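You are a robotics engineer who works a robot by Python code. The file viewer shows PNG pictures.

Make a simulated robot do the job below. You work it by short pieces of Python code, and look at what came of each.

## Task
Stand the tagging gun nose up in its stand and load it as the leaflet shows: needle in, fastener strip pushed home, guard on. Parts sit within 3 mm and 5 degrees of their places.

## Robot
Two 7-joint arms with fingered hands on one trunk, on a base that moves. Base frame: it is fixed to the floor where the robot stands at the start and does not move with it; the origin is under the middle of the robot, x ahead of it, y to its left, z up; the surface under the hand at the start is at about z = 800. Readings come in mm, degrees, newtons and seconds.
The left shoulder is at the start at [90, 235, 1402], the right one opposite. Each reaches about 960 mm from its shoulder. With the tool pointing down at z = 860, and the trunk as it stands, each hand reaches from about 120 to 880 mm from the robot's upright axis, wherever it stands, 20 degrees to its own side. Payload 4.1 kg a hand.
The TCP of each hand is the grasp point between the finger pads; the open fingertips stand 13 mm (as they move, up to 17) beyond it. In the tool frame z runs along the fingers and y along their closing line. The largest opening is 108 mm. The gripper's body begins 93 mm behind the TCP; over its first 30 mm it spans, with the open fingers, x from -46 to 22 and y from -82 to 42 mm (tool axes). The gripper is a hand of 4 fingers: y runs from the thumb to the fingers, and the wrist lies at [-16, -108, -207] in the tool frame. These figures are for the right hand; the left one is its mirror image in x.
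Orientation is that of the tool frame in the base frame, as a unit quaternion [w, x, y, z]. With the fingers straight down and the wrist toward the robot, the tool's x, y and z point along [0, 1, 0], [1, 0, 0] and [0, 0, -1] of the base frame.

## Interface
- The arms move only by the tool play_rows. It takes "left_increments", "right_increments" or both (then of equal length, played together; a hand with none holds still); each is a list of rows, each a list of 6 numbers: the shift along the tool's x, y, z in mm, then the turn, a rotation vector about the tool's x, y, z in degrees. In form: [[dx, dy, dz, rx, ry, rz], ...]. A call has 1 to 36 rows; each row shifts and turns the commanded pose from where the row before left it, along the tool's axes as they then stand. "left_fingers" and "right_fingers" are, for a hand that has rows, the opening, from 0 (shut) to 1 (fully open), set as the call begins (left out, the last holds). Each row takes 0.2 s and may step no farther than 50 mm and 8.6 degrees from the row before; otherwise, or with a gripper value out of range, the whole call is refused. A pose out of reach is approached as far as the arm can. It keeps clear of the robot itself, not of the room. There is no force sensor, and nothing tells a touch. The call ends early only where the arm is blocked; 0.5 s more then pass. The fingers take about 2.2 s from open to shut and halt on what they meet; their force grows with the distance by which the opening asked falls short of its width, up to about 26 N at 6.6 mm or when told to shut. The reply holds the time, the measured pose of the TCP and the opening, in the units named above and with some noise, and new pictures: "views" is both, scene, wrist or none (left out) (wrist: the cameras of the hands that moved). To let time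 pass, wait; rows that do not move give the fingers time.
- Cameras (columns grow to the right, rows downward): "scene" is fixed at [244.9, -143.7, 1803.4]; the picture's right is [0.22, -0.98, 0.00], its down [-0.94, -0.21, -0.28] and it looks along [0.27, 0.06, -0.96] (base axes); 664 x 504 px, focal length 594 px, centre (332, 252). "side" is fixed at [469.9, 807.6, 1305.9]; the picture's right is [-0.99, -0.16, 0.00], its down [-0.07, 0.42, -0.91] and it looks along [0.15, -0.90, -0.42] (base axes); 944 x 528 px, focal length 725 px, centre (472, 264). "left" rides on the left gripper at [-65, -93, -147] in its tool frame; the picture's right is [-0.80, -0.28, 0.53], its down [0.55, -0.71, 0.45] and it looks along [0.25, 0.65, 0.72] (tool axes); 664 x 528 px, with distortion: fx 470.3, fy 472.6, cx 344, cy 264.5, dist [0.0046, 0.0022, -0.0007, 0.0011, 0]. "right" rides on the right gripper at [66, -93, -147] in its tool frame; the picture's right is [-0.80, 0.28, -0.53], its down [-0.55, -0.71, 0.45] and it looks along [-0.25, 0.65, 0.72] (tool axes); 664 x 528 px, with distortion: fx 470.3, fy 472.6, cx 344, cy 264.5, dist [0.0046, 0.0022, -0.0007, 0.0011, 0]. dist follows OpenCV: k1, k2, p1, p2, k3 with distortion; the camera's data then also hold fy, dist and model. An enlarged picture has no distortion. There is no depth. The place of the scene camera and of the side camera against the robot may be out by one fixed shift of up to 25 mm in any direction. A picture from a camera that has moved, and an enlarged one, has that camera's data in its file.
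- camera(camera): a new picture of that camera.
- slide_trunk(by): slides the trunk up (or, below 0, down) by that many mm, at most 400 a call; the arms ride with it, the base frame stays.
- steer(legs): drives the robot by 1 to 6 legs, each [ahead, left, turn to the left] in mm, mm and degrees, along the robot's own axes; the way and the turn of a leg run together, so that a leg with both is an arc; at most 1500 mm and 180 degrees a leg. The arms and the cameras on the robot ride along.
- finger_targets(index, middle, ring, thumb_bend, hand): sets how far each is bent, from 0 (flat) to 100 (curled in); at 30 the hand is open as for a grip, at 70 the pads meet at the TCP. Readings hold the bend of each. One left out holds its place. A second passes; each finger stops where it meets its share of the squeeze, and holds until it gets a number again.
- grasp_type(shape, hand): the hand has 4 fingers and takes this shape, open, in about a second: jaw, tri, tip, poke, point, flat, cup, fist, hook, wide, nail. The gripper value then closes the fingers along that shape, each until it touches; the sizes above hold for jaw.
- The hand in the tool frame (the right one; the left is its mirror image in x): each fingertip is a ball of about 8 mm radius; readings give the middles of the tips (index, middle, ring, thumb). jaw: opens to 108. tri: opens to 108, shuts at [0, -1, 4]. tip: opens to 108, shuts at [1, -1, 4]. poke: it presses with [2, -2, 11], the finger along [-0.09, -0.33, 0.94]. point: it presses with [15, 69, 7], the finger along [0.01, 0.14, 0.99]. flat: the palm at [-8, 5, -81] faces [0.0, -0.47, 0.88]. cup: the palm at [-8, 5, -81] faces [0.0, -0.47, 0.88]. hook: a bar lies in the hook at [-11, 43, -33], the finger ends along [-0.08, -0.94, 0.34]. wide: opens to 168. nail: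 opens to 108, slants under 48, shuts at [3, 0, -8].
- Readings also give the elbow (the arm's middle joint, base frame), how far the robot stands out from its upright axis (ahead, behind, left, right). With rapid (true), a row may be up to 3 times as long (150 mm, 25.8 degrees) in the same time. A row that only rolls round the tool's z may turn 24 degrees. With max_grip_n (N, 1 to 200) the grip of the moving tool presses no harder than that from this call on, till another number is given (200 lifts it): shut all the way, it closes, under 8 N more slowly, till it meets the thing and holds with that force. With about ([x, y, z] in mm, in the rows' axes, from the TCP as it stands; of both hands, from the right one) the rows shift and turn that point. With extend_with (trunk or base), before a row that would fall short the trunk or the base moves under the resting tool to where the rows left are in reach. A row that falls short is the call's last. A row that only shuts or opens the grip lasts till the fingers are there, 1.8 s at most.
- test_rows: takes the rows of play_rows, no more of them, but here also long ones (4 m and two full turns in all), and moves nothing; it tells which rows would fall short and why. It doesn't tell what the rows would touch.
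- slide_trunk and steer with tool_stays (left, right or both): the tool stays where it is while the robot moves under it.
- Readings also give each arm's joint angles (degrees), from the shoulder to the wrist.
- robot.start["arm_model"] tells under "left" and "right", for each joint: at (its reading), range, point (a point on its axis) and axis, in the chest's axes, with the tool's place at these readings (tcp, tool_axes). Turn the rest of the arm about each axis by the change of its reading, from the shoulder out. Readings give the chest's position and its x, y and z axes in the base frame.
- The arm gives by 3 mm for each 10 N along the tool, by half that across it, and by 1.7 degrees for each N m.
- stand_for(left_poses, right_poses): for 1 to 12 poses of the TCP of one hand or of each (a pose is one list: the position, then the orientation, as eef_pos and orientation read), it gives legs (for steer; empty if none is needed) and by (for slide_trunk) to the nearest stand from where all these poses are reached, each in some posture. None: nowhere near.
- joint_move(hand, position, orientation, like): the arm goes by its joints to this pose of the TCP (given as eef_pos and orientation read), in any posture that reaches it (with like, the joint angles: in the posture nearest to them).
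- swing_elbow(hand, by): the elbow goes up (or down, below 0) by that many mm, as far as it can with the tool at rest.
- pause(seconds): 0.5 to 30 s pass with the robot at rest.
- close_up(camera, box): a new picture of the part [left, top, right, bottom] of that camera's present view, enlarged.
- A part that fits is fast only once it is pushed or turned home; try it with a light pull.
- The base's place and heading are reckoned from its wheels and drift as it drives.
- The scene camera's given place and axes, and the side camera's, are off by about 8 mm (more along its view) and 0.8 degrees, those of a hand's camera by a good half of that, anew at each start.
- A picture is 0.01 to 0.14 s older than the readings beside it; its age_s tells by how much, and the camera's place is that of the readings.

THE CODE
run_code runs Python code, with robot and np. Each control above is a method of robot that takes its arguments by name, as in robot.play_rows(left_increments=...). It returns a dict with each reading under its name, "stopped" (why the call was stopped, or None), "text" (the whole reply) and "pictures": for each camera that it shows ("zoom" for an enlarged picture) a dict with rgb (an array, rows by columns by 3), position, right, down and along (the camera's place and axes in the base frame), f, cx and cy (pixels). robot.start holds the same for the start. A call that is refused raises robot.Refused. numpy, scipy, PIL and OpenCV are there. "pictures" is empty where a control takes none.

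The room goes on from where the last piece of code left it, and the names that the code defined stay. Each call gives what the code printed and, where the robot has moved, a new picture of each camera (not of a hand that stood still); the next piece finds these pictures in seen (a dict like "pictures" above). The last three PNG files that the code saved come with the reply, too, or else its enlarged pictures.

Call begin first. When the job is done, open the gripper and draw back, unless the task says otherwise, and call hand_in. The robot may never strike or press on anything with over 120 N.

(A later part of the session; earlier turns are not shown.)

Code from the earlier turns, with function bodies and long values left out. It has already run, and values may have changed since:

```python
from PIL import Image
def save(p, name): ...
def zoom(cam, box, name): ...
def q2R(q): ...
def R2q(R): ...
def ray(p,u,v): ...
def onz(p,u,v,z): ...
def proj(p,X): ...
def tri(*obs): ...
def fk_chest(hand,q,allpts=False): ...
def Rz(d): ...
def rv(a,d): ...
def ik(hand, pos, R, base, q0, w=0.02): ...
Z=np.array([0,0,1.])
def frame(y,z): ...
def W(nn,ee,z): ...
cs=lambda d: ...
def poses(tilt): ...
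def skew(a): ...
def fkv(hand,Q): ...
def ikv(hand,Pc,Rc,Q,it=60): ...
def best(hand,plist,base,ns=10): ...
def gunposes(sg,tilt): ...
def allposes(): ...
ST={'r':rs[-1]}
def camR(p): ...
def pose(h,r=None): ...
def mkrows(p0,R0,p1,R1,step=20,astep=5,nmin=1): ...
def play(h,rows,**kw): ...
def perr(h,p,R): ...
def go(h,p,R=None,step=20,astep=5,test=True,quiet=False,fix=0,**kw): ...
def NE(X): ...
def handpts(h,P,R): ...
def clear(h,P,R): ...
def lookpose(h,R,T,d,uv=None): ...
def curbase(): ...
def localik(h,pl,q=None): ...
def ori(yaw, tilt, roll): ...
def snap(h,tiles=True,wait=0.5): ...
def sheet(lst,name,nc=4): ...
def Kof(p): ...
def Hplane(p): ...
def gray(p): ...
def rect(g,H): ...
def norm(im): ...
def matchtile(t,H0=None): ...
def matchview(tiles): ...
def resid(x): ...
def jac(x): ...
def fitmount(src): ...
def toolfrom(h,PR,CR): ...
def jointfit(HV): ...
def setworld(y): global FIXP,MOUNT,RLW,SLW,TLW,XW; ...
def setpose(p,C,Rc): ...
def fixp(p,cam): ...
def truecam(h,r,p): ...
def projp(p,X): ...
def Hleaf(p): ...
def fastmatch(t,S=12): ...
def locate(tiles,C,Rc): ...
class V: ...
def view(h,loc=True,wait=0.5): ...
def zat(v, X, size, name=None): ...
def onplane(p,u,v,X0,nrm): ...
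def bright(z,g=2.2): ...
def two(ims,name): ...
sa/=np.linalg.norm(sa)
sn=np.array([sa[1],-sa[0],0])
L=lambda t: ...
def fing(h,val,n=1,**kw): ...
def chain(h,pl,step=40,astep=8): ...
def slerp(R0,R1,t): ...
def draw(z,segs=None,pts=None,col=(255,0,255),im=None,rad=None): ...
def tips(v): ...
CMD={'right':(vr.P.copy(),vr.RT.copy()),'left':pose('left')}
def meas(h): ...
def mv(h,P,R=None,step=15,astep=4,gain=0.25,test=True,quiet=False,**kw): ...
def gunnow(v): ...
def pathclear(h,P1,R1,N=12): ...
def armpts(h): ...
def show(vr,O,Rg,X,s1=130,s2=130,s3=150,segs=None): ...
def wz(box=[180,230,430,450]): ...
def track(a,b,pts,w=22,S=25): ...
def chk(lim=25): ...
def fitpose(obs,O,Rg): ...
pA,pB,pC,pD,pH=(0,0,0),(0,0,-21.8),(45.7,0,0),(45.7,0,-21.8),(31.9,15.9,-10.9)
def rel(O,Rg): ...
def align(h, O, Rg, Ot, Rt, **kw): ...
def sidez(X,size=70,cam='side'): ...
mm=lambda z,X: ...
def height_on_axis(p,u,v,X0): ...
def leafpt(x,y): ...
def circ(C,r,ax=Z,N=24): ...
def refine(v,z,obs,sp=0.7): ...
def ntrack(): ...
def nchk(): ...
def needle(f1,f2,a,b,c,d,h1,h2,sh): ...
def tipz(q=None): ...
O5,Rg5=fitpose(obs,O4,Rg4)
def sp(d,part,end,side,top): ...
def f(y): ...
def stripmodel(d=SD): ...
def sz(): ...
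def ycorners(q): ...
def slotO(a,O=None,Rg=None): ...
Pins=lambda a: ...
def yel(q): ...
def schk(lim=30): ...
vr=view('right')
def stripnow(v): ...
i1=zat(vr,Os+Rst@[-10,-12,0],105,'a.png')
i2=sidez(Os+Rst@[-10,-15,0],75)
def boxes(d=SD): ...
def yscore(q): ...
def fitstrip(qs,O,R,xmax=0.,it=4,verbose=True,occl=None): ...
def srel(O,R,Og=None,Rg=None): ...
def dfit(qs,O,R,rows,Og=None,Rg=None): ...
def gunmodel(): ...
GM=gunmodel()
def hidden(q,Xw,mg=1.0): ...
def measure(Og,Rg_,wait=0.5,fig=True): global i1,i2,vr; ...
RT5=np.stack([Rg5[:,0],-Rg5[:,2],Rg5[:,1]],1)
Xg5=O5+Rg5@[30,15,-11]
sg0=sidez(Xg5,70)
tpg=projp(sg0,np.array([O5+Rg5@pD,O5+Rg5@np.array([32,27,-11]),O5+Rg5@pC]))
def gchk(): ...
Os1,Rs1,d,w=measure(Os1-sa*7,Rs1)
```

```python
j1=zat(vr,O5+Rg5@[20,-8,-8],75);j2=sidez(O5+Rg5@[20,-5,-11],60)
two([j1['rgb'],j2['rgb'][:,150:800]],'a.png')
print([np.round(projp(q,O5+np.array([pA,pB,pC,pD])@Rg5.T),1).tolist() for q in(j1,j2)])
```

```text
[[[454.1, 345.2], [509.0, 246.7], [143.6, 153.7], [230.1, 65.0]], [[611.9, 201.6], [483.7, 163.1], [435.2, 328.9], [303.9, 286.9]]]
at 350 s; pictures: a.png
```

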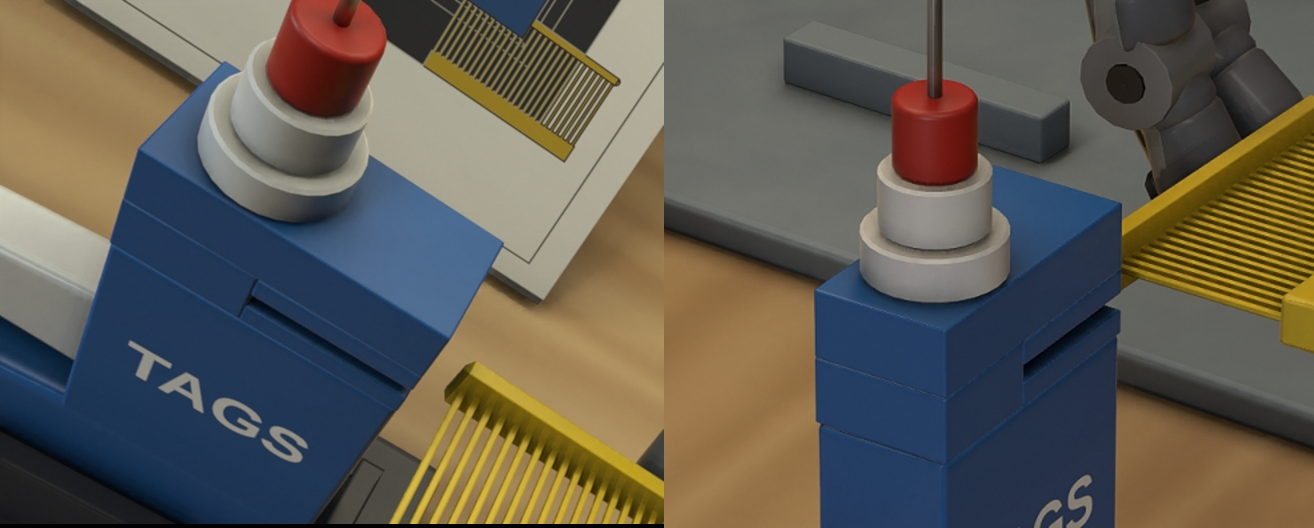

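```python
obs=[(pA,j1,447,339),(pB,j1,503,242),(pC,j1,137,149),(pD,j1,226,61),(pA,j2,1121-664+150,204),(pC,j2,946-664+150,331),(pD,j2,815-664+150,288)]
O6,Rg6=fitpose(obs,O5,Rg5);rel(O6,Rg6);print((O6-O5)@Rg5)
dO=np.mean([(O6+Rg6@X)-(O5+Rg5@X) for X in(pA,pB,pC,pD)],0);print(dO@Rg5)
O5=O5+dO; Rg5=slerp(Rg5*[1,1,-1],Rg6*[1,1,-1],0.3)*[1,1,-1]; RT5=np.stack([Rg5[:,0],-Rg5[:,2],Rg5[:,1]],1)
sg0=sidez(Xg5,70)
srel(Os1,Rs1)
ok=False
for k in range(5):
    align('right',Os1,Rs1,slotO(-3.0),RT5,step=2,astep=1.5,test=False,quiet=True)
    Os1,Rs1,d,w=measure(slotO(-3.0),RT5,wait=0,fig=False)
    if abs(d[1])<0.35 and abs(d[2])<0.35 and np.abs(w).max()<1.0: ok=True;break
print(ok,ST['r']['t'])
if ok:
    mv('right',CMD['right'][0]+RT5@[6.5,-d[1],-d[2]],step=2.2,gain=0,test=False,quiet=True)
    Os1,Rs1,d,w=measure(slotO(3.5),RT5,wait=0);g=gchk()
```

```text
fit res mm [0.34 0.14 0.02 0.32 0.11 0.1  0.19]
rot err (n,e,z) deg [ 0.19 -0.38  0.07]
  bottom [  0.93 -66.18 -20.99]
  bottom [  0.76  68.32 -20.55]
[ 0.93  0.01 -0.12]
[ 0.96  0.09 -0.07]
  nose along/out/up [-6.1  -0.33  1.17]  rot about e,n,z [0.06 2.28 0.27]
right leaflet pts 17 (array([ 0.01, -0.03,  0.02,  0.85, -0.12, -0.86]), 0.08)
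  strip fit n [63, 44] med 0.05
  nose along/out/up [-3.43 -0.37 -0.4 ]  rot about e,n,z [-0.03  0.03  0.36]
right leaflet pts 17 (array([-0.06,  0.01, -0.  , -0.34, -0.05, -0.27]), 0.08)
  strip fit n [63, 44] med 0.061
  nose along/out/up [-2.94 -0.27  0.22]  rot about e,n,z [ 0.21 -0.09 -0.1 ]
True 351.7
right leaflet pts 16 (array([-0.02, -0.03,  0.  , -0.16,  0.23, -0.28]), 0.1)
  strip fit n [59, 42] med 0.053
  nose along/out/up [3.29 0.44 0.09]  rot about e,n,z [-0.11  0.06 -0.11]
  gun px (7/mm) [(-0.1, -0.0, 1.0), (-0.0, -0.0, 1.0), (0.0, -0.1, 0.99)]
at 353 s; pictures: scene, right, side, a.png, b.png
```

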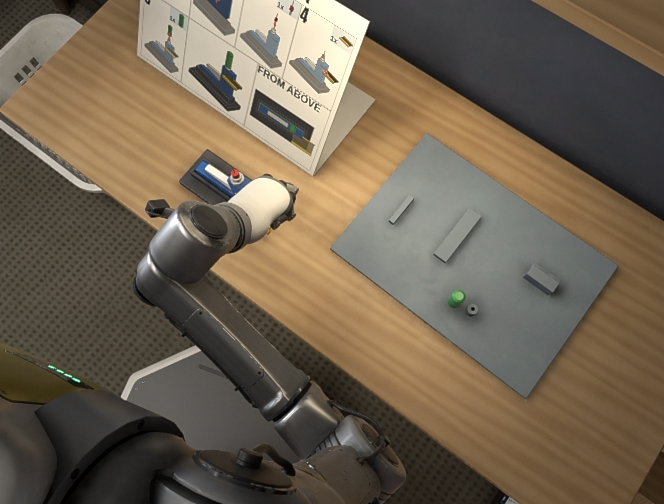

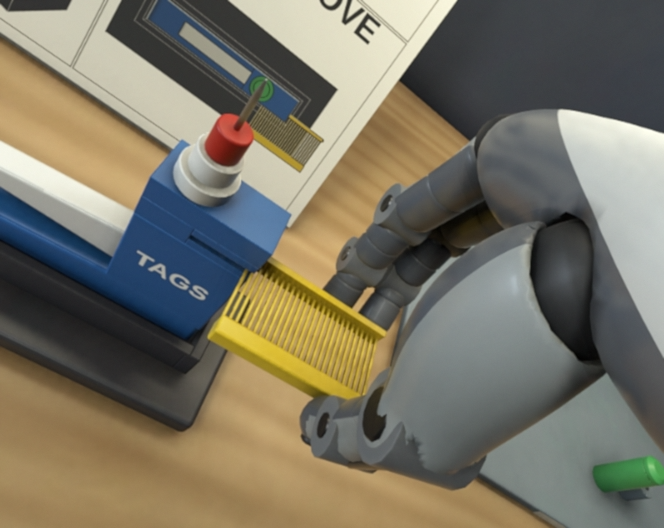

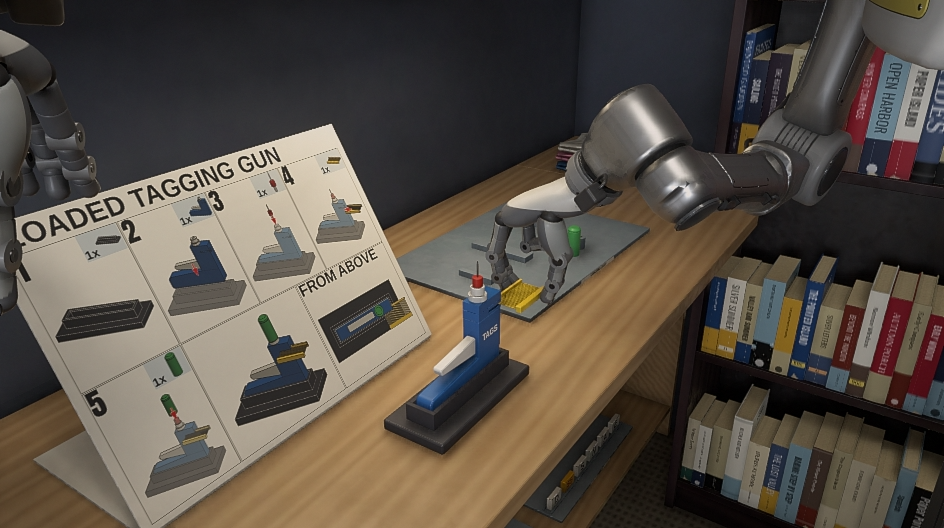

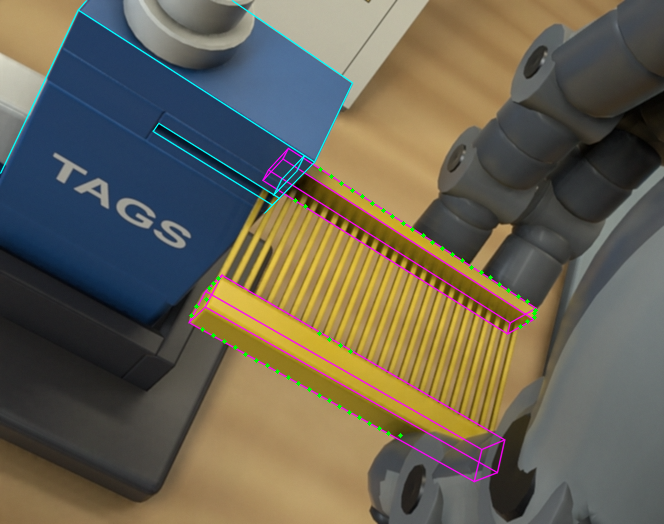

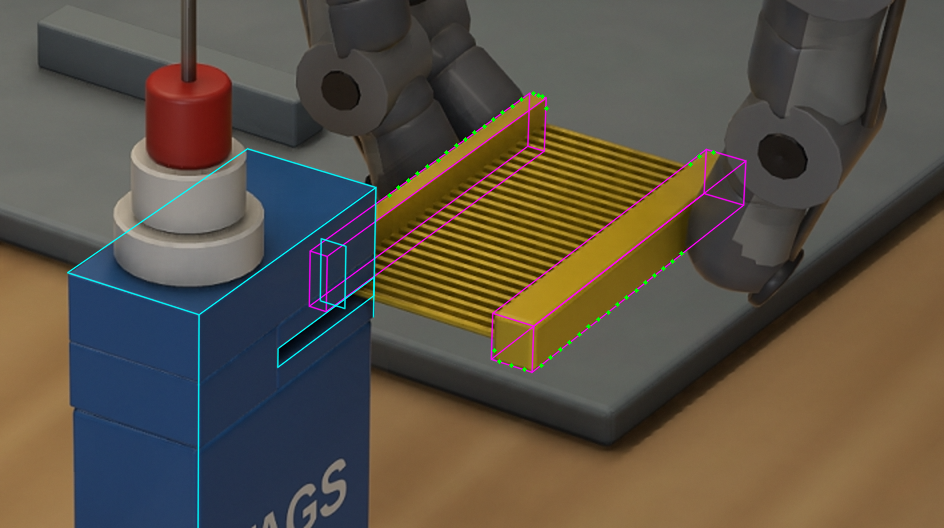

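```python
for a in (7.5,11.5,15.5,19.0,21.5):
    cor=np.clip(-0.6*d[1:],-0.4,0.4)
    mv('right',CMD['right'][0]+RT5@[a-d[0],cor[0],cor[1]],step=2,gain=0,test=False,quiet=True)
    Os1,Rs1,d,w=measure(slotO(a),RT5,wait=0);g=gchk()
    if g>5 or d[0]<a-1.5: break
```

```text
right leaflet pts 17 (array([ 0.02, -0.11, -0.04,  0.31,  0.02, -0.84]), 0.1)
  strip fit n [56, 42] med 0.06
  nose along/out/up [8.35 0.4  0.23]  rot about e,n,z [ 0.1  -0.03 -0.19]
  gun px (7/mm) [(-0.1, 0.0, 1.0), (-0.1, -0.1, 1.0), (0.0, -0.1, 0.99)]
right leaflet pts 16 (array([-0.01, -0.09, -0.03, -0.89, -0.2 , -0.08]), 0.08)
  strip fit n [55, 39] med 0.079
  nose along/out/up [11.12  0.22  0.43]  rot about e,n,z [-0.17  0.08 -0.25]
  gun px (7/mm) [(-0.1, -0.0, 1.0), (-0.1, -0.0, 1.0), (-0.0, -0.2, 0.99)]
right leaflet pts 18 (array([-0.04, -0.04, -0.03,  0.22, -0.36, -1.2 ]), 0.09)
  strip fit n [53, 38] med 0.066
  nose along/out/up [15.63 -0.36  0.69]  rot about e,n,z [-0.22  0.26 -0.14]
  gun px (7/mm) [(-0.1, 0.0, 1.0), (-0.1, -0.0, 0.99), (0.0, -0.1, 0.99)]
right leaflet pts 17 (array([-0.05,  0.01,  0.02, -0.53, -0.19, -0.9 ]), 0.09)
  strip fit n [54, 36] med 0.084
  nose along/out/up [19.1  -0.19 -0.01]  rot about e,n,z [-0.32  1.07 -0.26]
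  gun px (7/mm) [(-0.1, 0.0, 1.0), (0.0, 0.0, 0.98), (-0.0, 0.0, 0.99)]
right leaflet pts 19 (array([-0.06,  0.03, -0.05, -0.17, -0.03, -0.15]), 0.06)
  strip fit n [53, 38] med 0.075
  nose along/out/up [21.96  0.08 -0.14]  rot about e,n,z [-0.35  0.2  -0.19]
  gun px (7/mm) [(-0.1, 0.0, 1.0), (-0.0, 0.0, 0.98), (-0.0, 0.0, 0.99)]
at 356 s; pictures: scene, right, side, a.png, b.png
```

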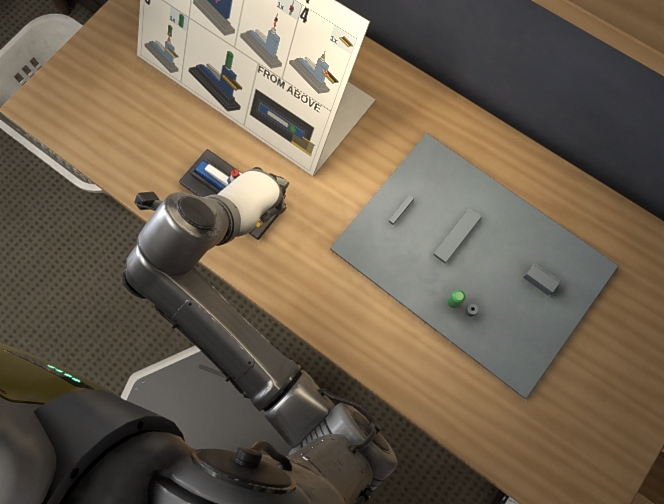

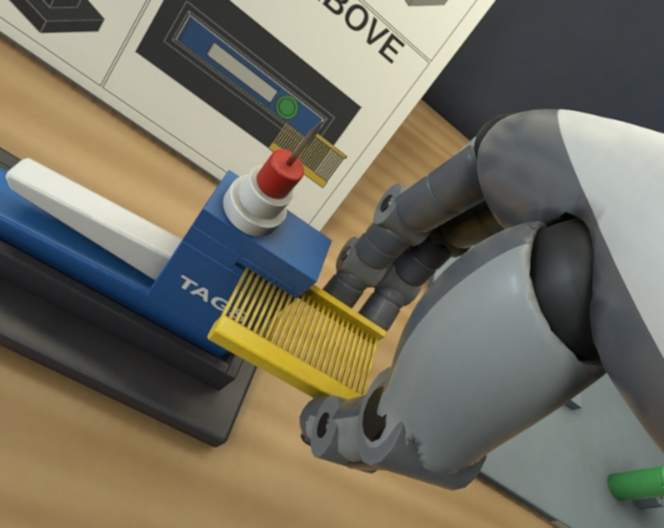

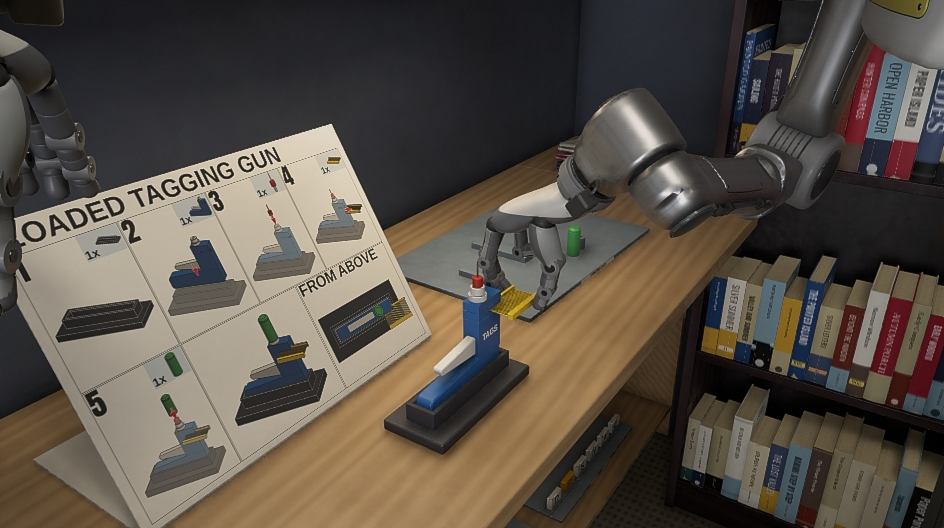

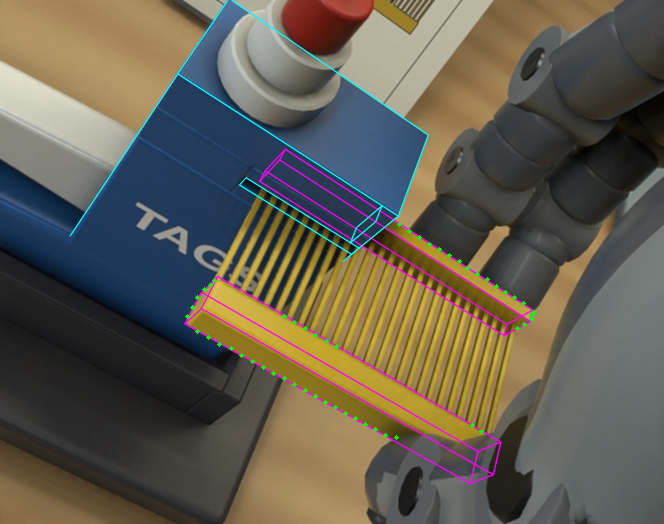

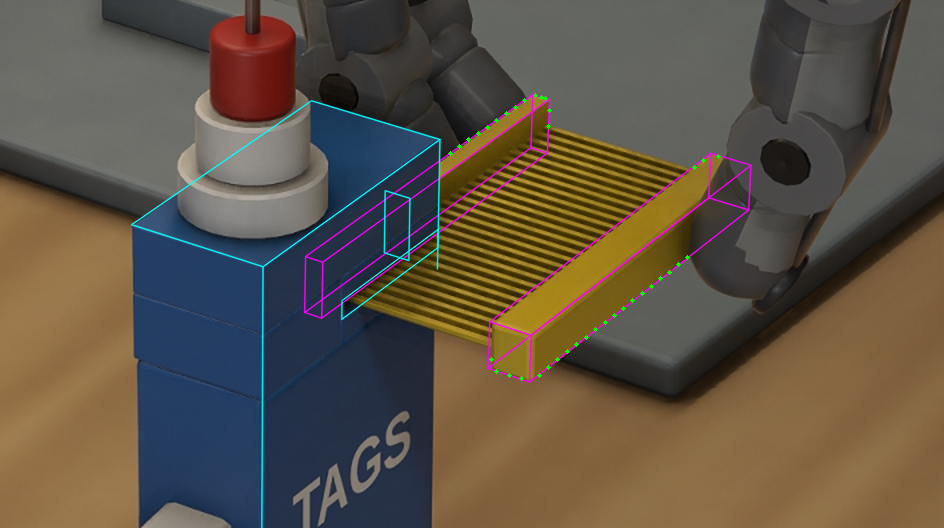

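```python
for k in range(5):
    cor=np.clip(-0.5*d[1:],-0.3,0.3)
    mv('right',CMD['right'][0]+RT5@[1.1,cor[0],cor[1]],step=2,gain=0,test=False,quiet=True)
    Os1,Rs1,d,w=measure(slotO(d[0]+1),RT5,wait=0);g=gchk()
    if g>6: break
```

```text
right leaflet pts 19 (array([-0.06, -0.  , -0.05,  0.15, -0.15, -0.71]), 0.09)
  strip fit n [53, 37] med 0.09
  nose along/out/up [22.7  -0.13 -0.04]  rot about e,n,z [-0.39  0.52 -0.2 ]
  gun px (7/mm) [(-0.1, 0.0, 1.0), (0.0, 0.1, 0.97), (-0.0, -0.0, 0.99)]
right leaflet pts 22 (array([-0.07, -0.04, -0.04,  0.13, -0.5 , -0.98]), 0.1)
  strip fit n [51, 37] med 0.075
  nose along/out/up [24.34  0.42 -0.13]  rot about e,n,z [-0.88 -0.61 -0.4 ]
  gun px (7/mm) [(-1.3, -0.3, 0.99), (-1.6, -0.5, 0.94), (-1.2, -0.8, 0.97)]
right leaflet pts 22 (array([-0.02, -0.04, -0.05, -1.05,  0.05, -0.45]), 0.08)
  strip fit n [52, 36] med 0.084
  nose along/out/up [24.68  0.38 -0.08]  rot about e,n,z [-1.32 -0.91 -0.37]
  gun px (7/mm) [(-0.3, -0.0, 1.0), (-0.3, 0.0, 0.95), (-0.2, -0.1, 0.98)]
right leaflet pts 22 (array([-0.02, -0.06, -0.06, -1.01,  0.64, -0.35]), 0.08)
  strip fit n [51, 36] med 0.08
  nose along/out/up [24.86  0.62 -0.11]  rot about e,n,z [-0.49 -0.36 -0.91]
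  gun px (7/mm) [(-2.1, -0.4, 0.99), (-2.2, -0.4, 0.93), (-2.3, -0.5, 0.97)]
right leaflet pts 22 (array([ 0.04, -0.03,  0.  , -0.5 ,  0.44, -0.31]), 0.08)
  strip fit n [52, 37] med 0.076
  nose along/out/up [25.87  0.52  1.19]  rot about e,n,z [-0.3  -0.35 -1.58]
  gun px (7/mm) [(-6.9, -3.5, 0.98), (-8.2, -4.7, 0.94), (-6.4, -4.2, 0.97)]
at 359 s; pictures: scene, right, side, a.png, b.png
```

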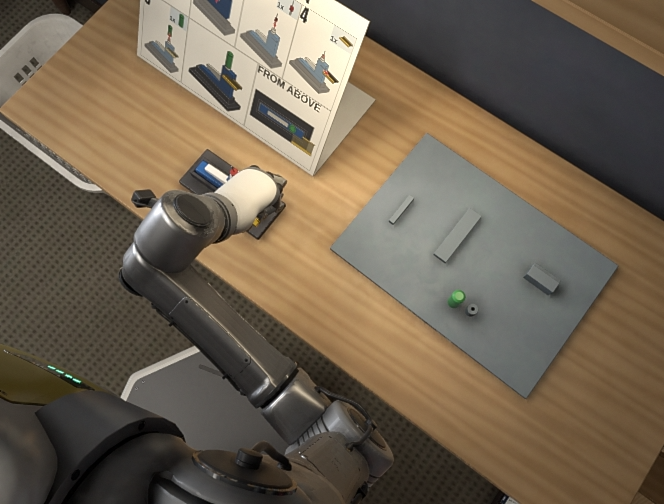

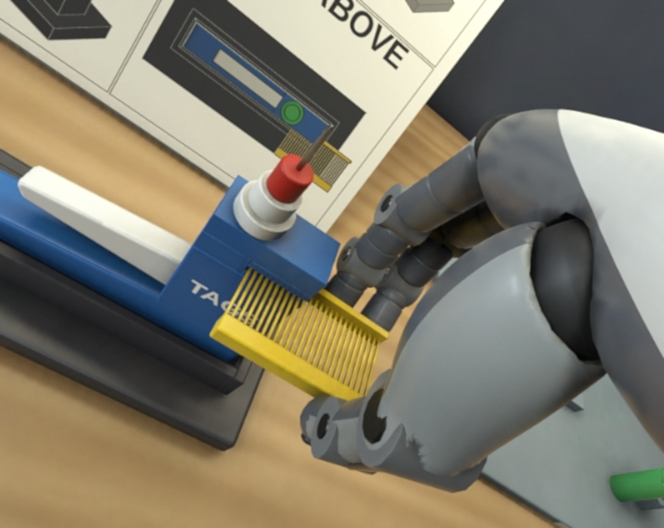

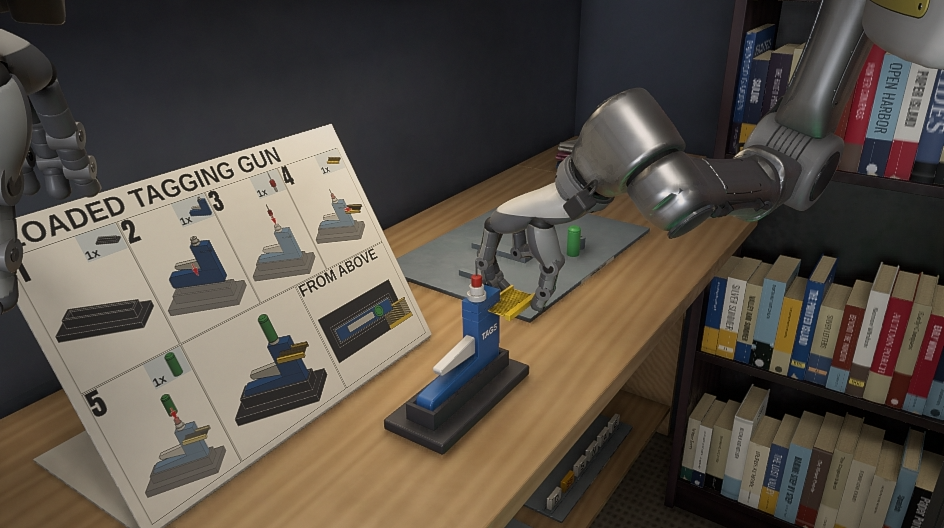

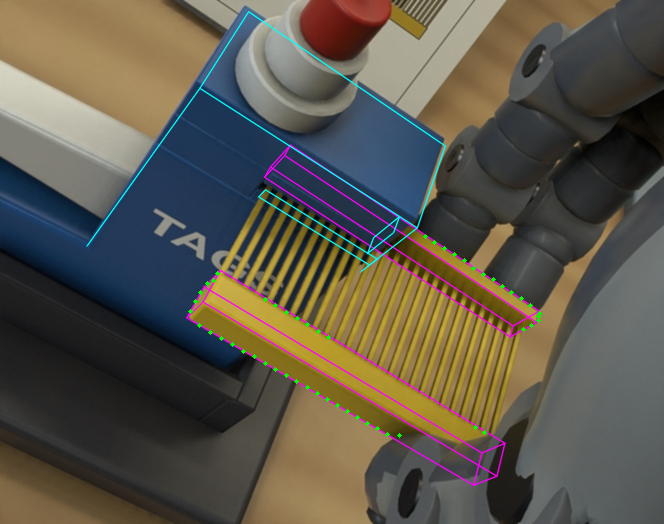

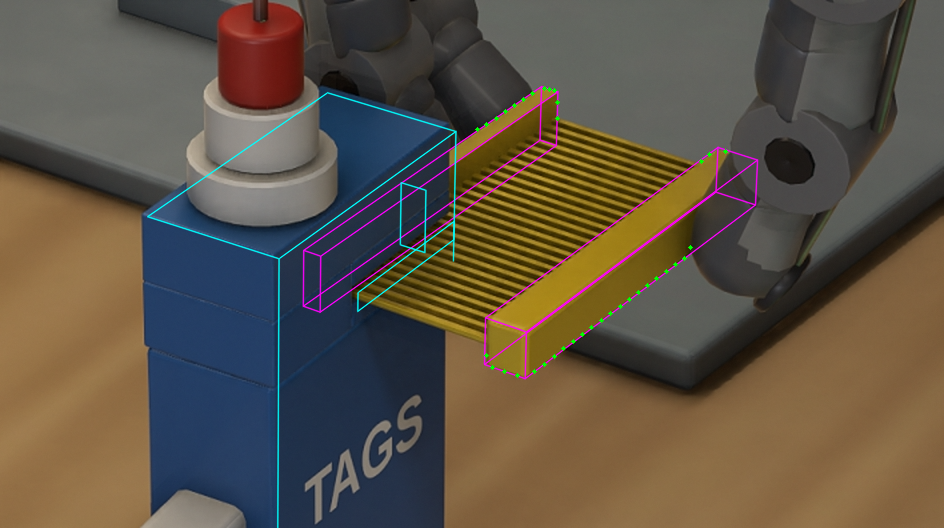

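```python
for k,st in enumerate((-1.5,-1.2,-1.2,-1.0)):
    mv('right',CMD['right'][0]+RT5@[st,0,0],step=2,gain=0,test=False,quiet=True)
    Os1,Rs1,d,w=measure(slotO(d[0]+st),RT5,wait=0);g=gchk()
```

```text
right leaflet pts 22 (array([-0.03,  0.01, -0.04, -1.05,  0.14, -0.95]), 0.07)
  strip fit n [53, 37] med 0.079
  nose along/out/up [24.92  0.38  0.04]  rot about e,n,z [-0.47 -0.21 -1.34]
  gun px (7/mm) [(-1.1, -0.2, 1.0), (-1.0, -0.2, 0.96), (-1.0, -0.2, 0.98)]
right leaflet pts 22 (array([-0.03, -0.05, -0.01, -0.29,  0.41, -0.41]), 0.09)
  strip fit n [54, 37] med 0.077
  nose along/out/up [24.48 -0.19 -0.16]  rot about e,n,z [-0.35 -0.94 -0.83]
  gun px (7/mm) [(-1.2, -0.2, 1.0), (-1.1, -0.1, 0.96), (-1.1, -0.2, 0.98)]
right leaflet pts 20 (array([-0.02,  0.03,  0.  , -0.21,  0.01, -0.46]), 0.07)
  strip fit n [52, 37] med 0.074
  nose along/out/up [22.69 -0.02 -0.14]  rot about e,n,z [-0.34 -0.22 -0.83]
  gun px (7/mm) [(-1.1, -0.2, 1.0), (-1.1, -0.1, 0.97), (-1.1, -0.2, 0.98)]
right leaflet pts 20 (array([-0.07,  0.05, -0.02,  0.22, -0.4 , -0.78]), 0.07)
  strip fit n [54, 38] med 0.074
  nose along/out/up [22.51 -0.25 -0.22]  rot about e,n,z [-0.34 -0.92 -0.9 ]
  gun px (7/mm) [(-0.4, -0.1, 0.99), (-0.2, 0.0, 0.97), (-0.3, -0.1, 0.98)]
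at 362 s; pictures: scene, right, side, a.png, b.png
```

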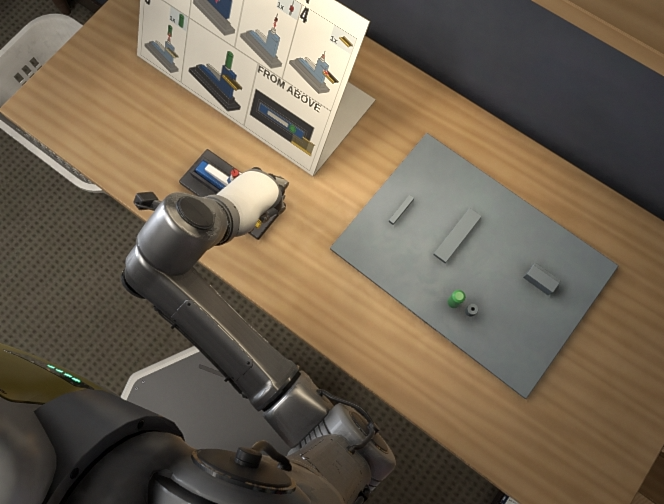

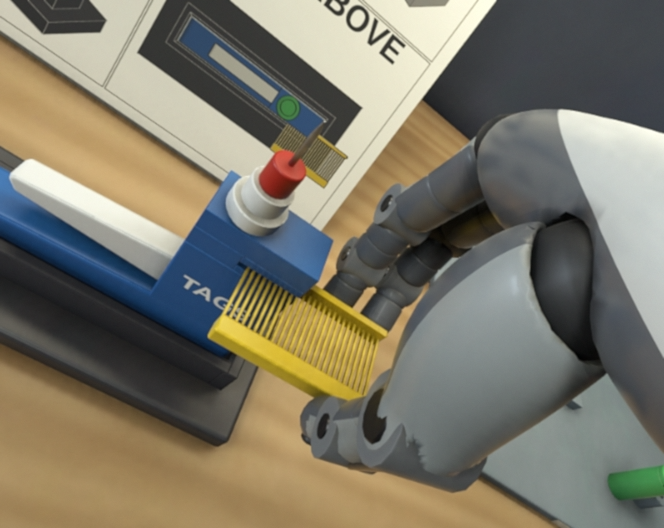

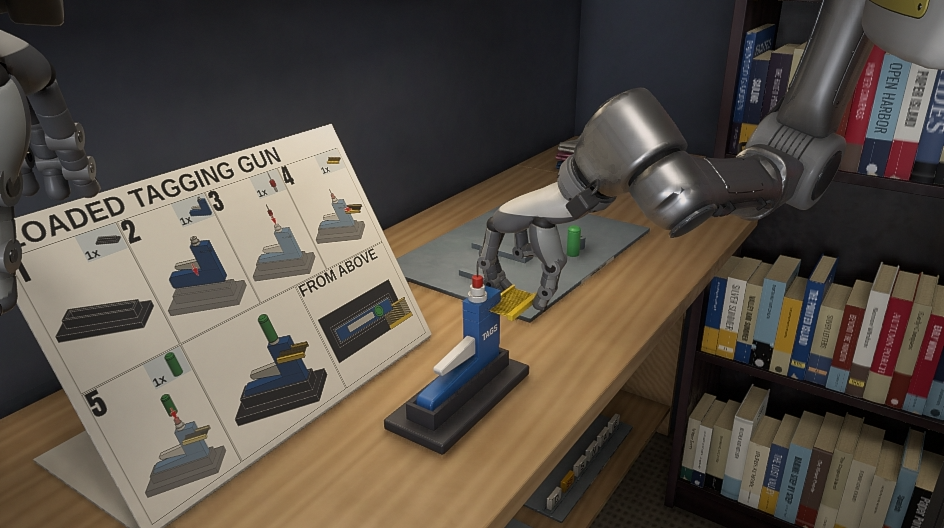

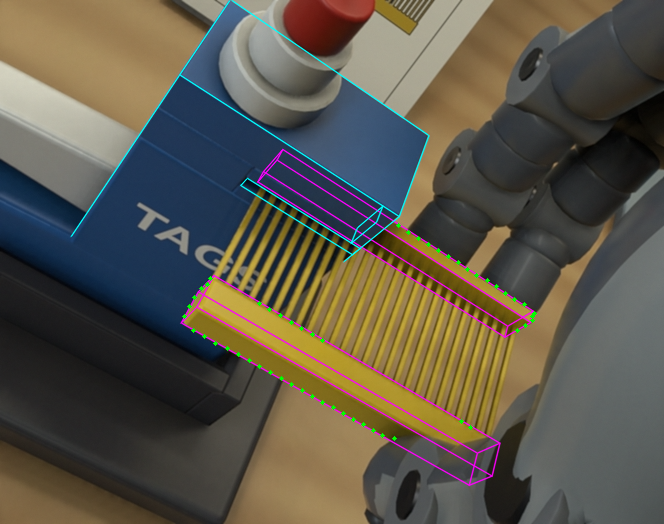

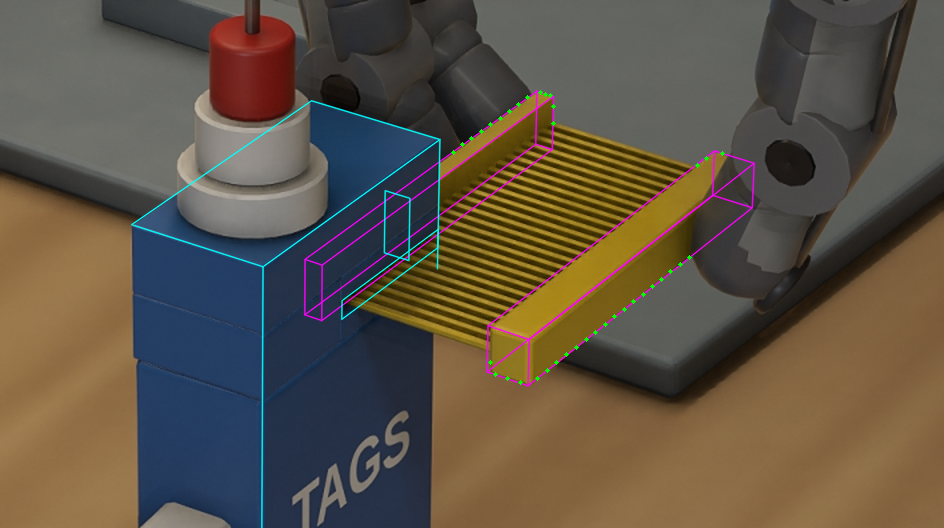

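```python
r=robot.grasp_type(shape='poke',hand='left');ST['r']=r;print(r['left_fingertips'],r['left_bend'],r['left_joint angles'])
CMD['left']=meas('left')
c_,s_=cs(30); RLb=Rz(10)@frame(sn,-sa*c_-Z*s_)
Fc=O5+Rg5@[45.7,-15,-9.5]    # point on the head's face, in line with the slot
tipL=np.array(r['left_fingertips'][0]); 
PLb=lambda gap:Fc+sa*(7.5+gap)-RLb@tipL
pl=[(PLb(120)+Z*90,RLb),(PLb(40)+Z*15,RLb),(PLb(0),RLb)]
print([NE(p) for p,R in pl]); print(robot.test_rows(left_increments=chain('left',pl,30,8))['text'])
print(pathclear('left',*pl[0]),[clear('left',*p) for p in pl])
q=None
for p,R in pl:
    Q,er,mg,el=localik('left',[(p,R)],q);q=Q[0];print(Q.round(),er,mg,el[0])
print(ST['r']['right_grip_width'])
```

```text
[[-1.9, 7.1, 4.9], [10.1, -3.8, -46.5], [26.9, -7.6, -57.2], [-6.8, 0.5, -42.1]] [66.0, 90.0, 94.0, 100.0] [66.9, 84.3, -94.4, 86.2, -20.9, 40.2, 90.6]
[array([474.74, 468.13, 992.  ]), array([475.03, 388.13, 917.  ]), array([475.17, 348.13, 902.  ])]
every row is in reach
left fingertips at the last pose, as now bent (base frame): [[581.0, 111.0, 902.0], [583.0, 162.0, 917.0], [584.0, 181.0, 908.0], [584.0, 150.0, 930.0]]
[113.52 136.83] [(np.float64(113.51795245516098), np.float64(136.8285230751087)), (np.float64(77.85499299313574), np.float64(61.828523075108706)), (np.float64(70.64643352710061), np.float64(46.828523075108706))]
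[[ 17.  60. -61. 111.   9.  -1. 107.]] [0.] [32.95] [ 363.15  682.66 1195.06]
[[ 12.  45. -61. 103.   2.  -4. 102.]] [0.] [41.01] [ 338.87  619.15 1112.21]
[[ 10.  39. -61. 101.  -1.  -7. 102.]] [0.] [42.84] [ 328.33  590.6  1087.01]
34.3
at 363 s; pictures: scene, left, side
```

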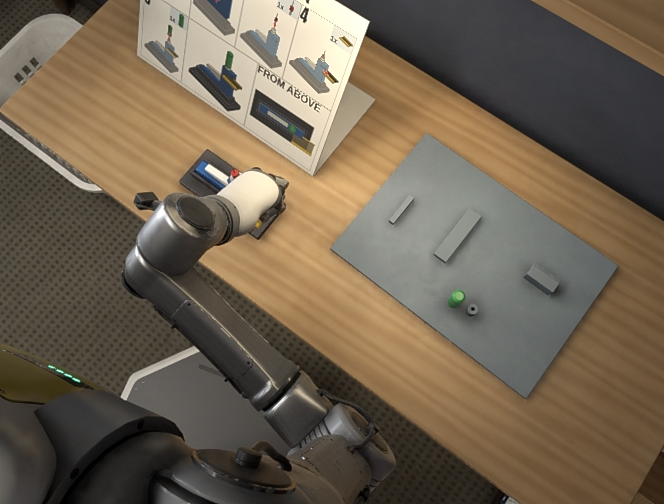

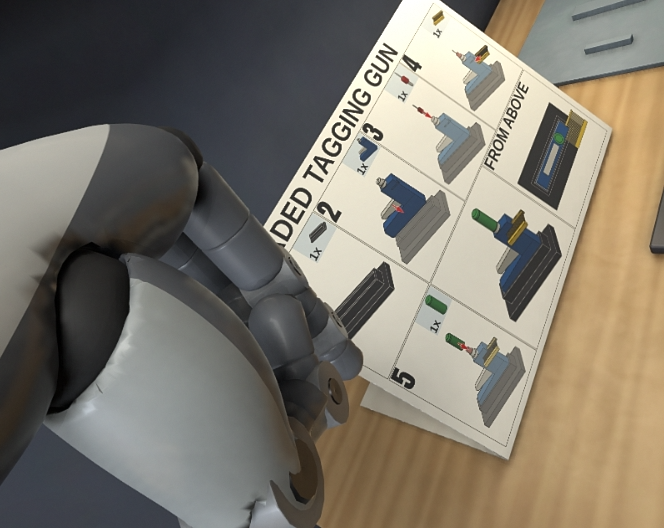

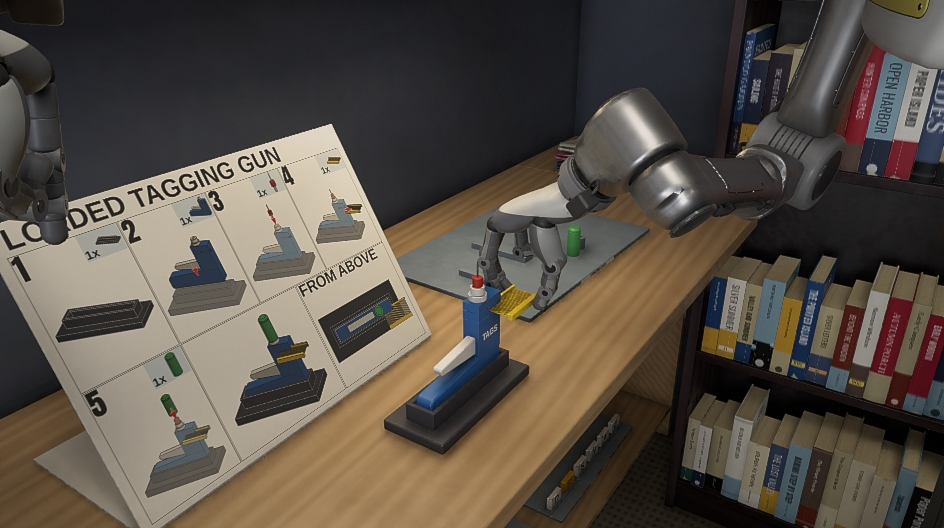

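```python
mv('left',W(500,600,1080),slerp(CMD['left'][1],RLb,0.55),step=12,astep=3); print('R',perr('right',*CMD['right']),ST['r']['chest position']);gchk()
mv('left',*pl[0],step=12,astep=3); print('R',perr('right',*CMD['right']),ST['r']['chest position'])
mv('left',PLb(60)+Z*25,RLb,step=10); print('R',perr('right',*CMD['right']),ST['r']['chest position'])
mv('left',PLb(25)+Z*3,RLb,step=8); print('R',perr('right',*CMD['right']),ST['r']['chest position'])
vl=view('left');vr=view('right',wait=0)
k1=zat(vl,Fc,110);k2=zat(vr,Fc+sa*0,130)
for q,nm in((k1,'a.png'),(k2,'b.png')): Image.fromarray(draw(q,O5+GM@Rg5.T,tips(vl)[:1],rad=7.5,col=(0,255,255))).save(nm)
print((tips(vl)[0]-Fc)@RT5)
```

```text
left at [ 704.   337.  1080.9] err [ 0.2  -1.63  0.9 ] [-0.26 -0.17 -0.13] q [50, 80, -87, 104, 1, 20, 104] w 0.0
R (array([-0.19,  2.01,  0.15]), array([ 0.28, -0.2 , -0.03])) [114.5, 159.1, 1393.1]
  gun px (7/mm) [(-0.5, -0.0, 0.99), (-0.6, -0.0, 0.96), (-0.5, -0.2, 0.98)]
left at [625.1 228.4 992. ] err [-1.03 -0.71  0.  ] [0.23 0.33 0.3 ] q [16, 60, -60, 113, 12, -2, 104] w 0.0
R (array([-0.19,  2.01,  0.15]), array([ 0.28, -0.2 , -0.03])) [114.6, 158.7, 1391.6]
left at [600.9 172.6 927.7] err [-0.54 -1.82  0.7 ] [0.18 0.3  0.22] q [12, 48, -60, 106, 8, -5, 99] w 0.0
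R (array([-0.19,  1.91,  0.15]), array([ 0.28, -0.2 , -0.03])) [114.5, 158.2, 1391.6]
left at [586.8 140.1 904. ] err [-0.24 -2.42 -1.  ] [-0.15  0.02 -0.16] q [10, 42, -60, 103, 6, -6, 96] w 0.0
R (array([-0.19,  1.71,  0.05]), array([ 0.28, -0.2 , -0.03])) [113.9, 158.1, 1392.0]
left leaflet pts 55 (array([-0.  , -0.09,  0.02,  0.43,  0.7 , -0.64]), 0.07)
right leaflet pts 20 (array([-0.07,  0.03, -0.03,  0.11, -0.4 , -0.79]), 0.07)
[31.07 -6.5   3.48]
at 375 s; pictures: scene, left, side, a.png, b.png
```

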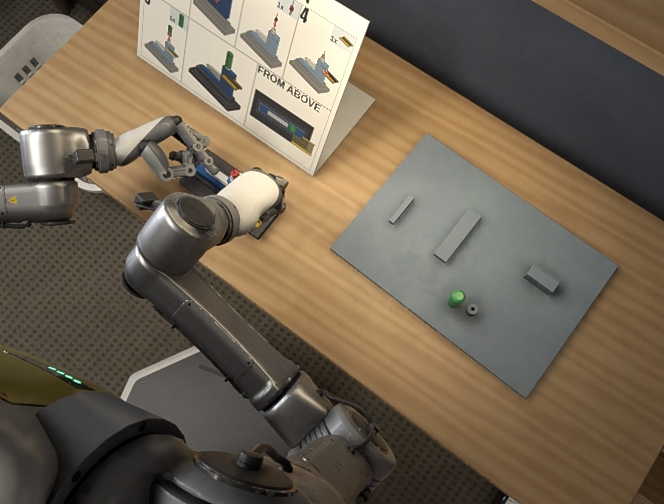

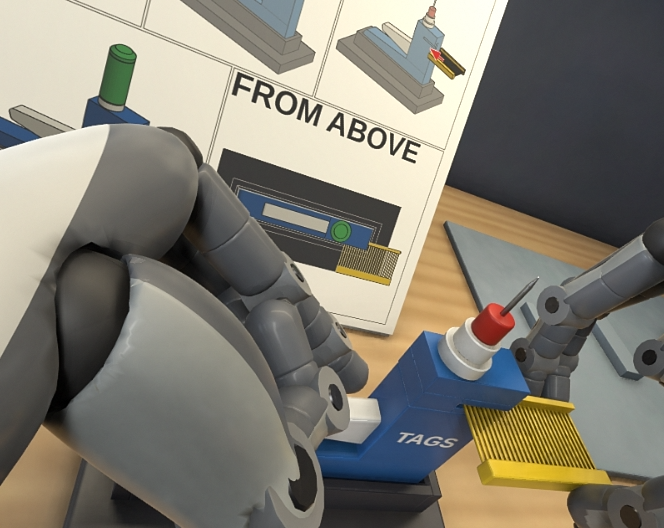

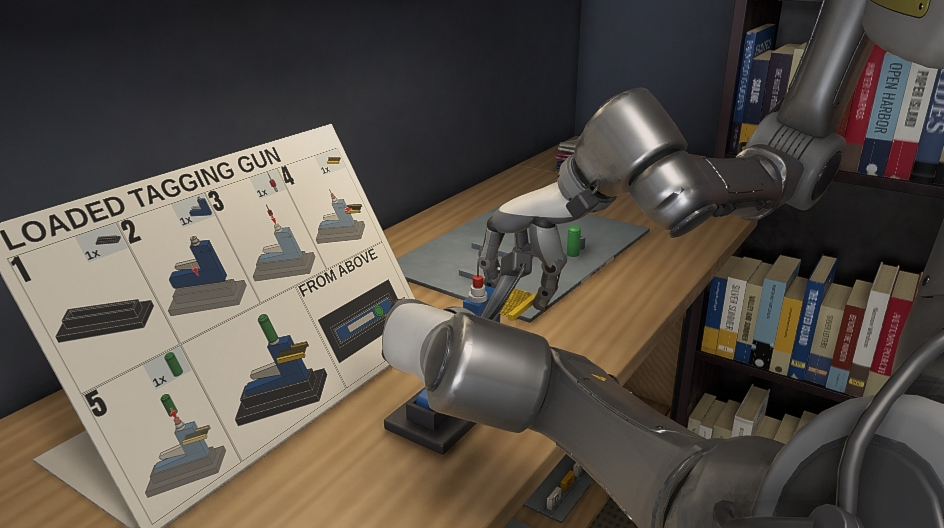

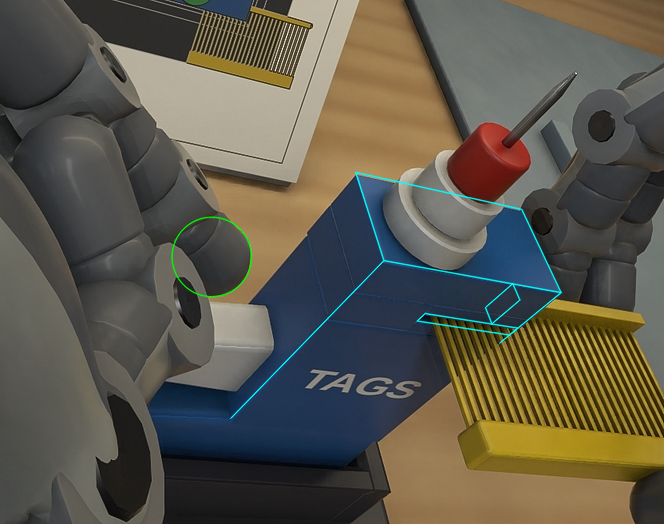

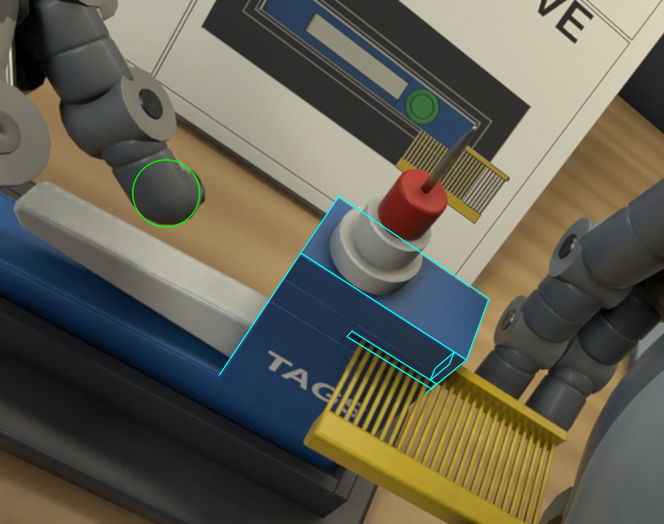

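```python
print(vl.r['left_fingertips'])
mv('left',CMD['left'][0]+RT5@[-19.5,6.8,-3.5],step=4,gain=0)
def gun3d(wait=0.0):
    # gun's shift from template tracks in both (leaflet-located) hand cameras is heavy; use the still right camera
    q=robot.close_up(camera='right',box=GB)['pictures']['zoom']; t=track(GR,q,GP,S=40); print('  gun px (~8/mm)',t); return q,t
GB=[170,130,380,300]
vr=view('right',wait=0.5); GR=robot.close_up(camera='right',box=GB)['pictures']['zoom']; GRp=setpose(GR,vr.C,vr.R)
GP=projp(GRp,np.array([O5+Rg5@pD,O5+Rg5@np.array([32,27,-11]),O5+Rg5@pB])); print(GP, projp(GRp,O5+Rg5@pD+sa)-GP[0])
vl=view('left',wait=0); print((tips(vl)[0]-Fc)@RT5)
for k in range(7):
    mv('left',CMD['left'][0]-sa*0.8,step=2,gain=0,test=False,quiet=True); q,t=gun3d()
    if np.hypot(*t[1][:2])>2.0: break
print(k)
vl=view('left',wait=0); print((tips(vl)[0]-Fc)@RT5)
k1=zat(vl,Fc,100);k2=zat(vr,Fc,110)
for q,nm in((k1,'a.png'),(k2,'b.png')): Image.fromarray(draw(q,O5+GM@Rg5.T,tips(vl)[:1],rad=7.5,col=(0,255,255))).save(nm)
```

```text
[[-2.8, -0.2, 3.2], [10.5, -4.8, -50.5], [27.6, -7.3, -60.3], [-6.6, -2.4, -44.2]]
left at [585.8 120.9 900.9] err [ 0.63 -0.45 -0.34] [-0.11  0.02 -0.12] q [11, 39, -60, 102, 6, -7, 95] w 0.0
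right leaflet pts 18 (array([-0.07,  0.04, -0.04,  0.19, -0.39, -0.76]), 0.09)
[[195.54 120.51]
 [377.74 104.27]
 [512.44 337.78]] [[-7.51 -5.13]]
left leaflet pts 50 (array([-0.1 , -0.06,  0.01,  0.47, -0.17, -0.4 ]), 0.08)
[11.82  0.28  0.61]
  gun px (~8/mm) [(-0.0, 0.1, 1.0), (0.0, 0.1, 1.0), (-0.0, 0.1, 1.0)]
  gun px (~8/mm) [(-0.1, 0.1, 1.0), (-0.2, -0.0, 1.0), (-0.1, 0.0, 1.0)]
  gun px (~8/mm) [(0.2, 0.2, 1.0), (0.5, -0.1, 0.99), (0.3, 0.3, 1.0)]
  gun px (~8/mm) [(-0.0, 0.2, 1.0), (0.1, 0.2, 1.0), (0.0, 0.2, 1.0)]
  gun px (~8/mm) [(1.9, 1.5, 0.99), (2.2, 2.2, 1.0), (1.6, 1.7, 0.99)]
4
left leaflet pts 48 (array([-0.09, -0.12,  0.09,  0.34,  0.45, -0.08]), 0.07)
[7.69 0.44 0.36]
at 380 s; pictures: scene, left, side, a.png, b.png
```

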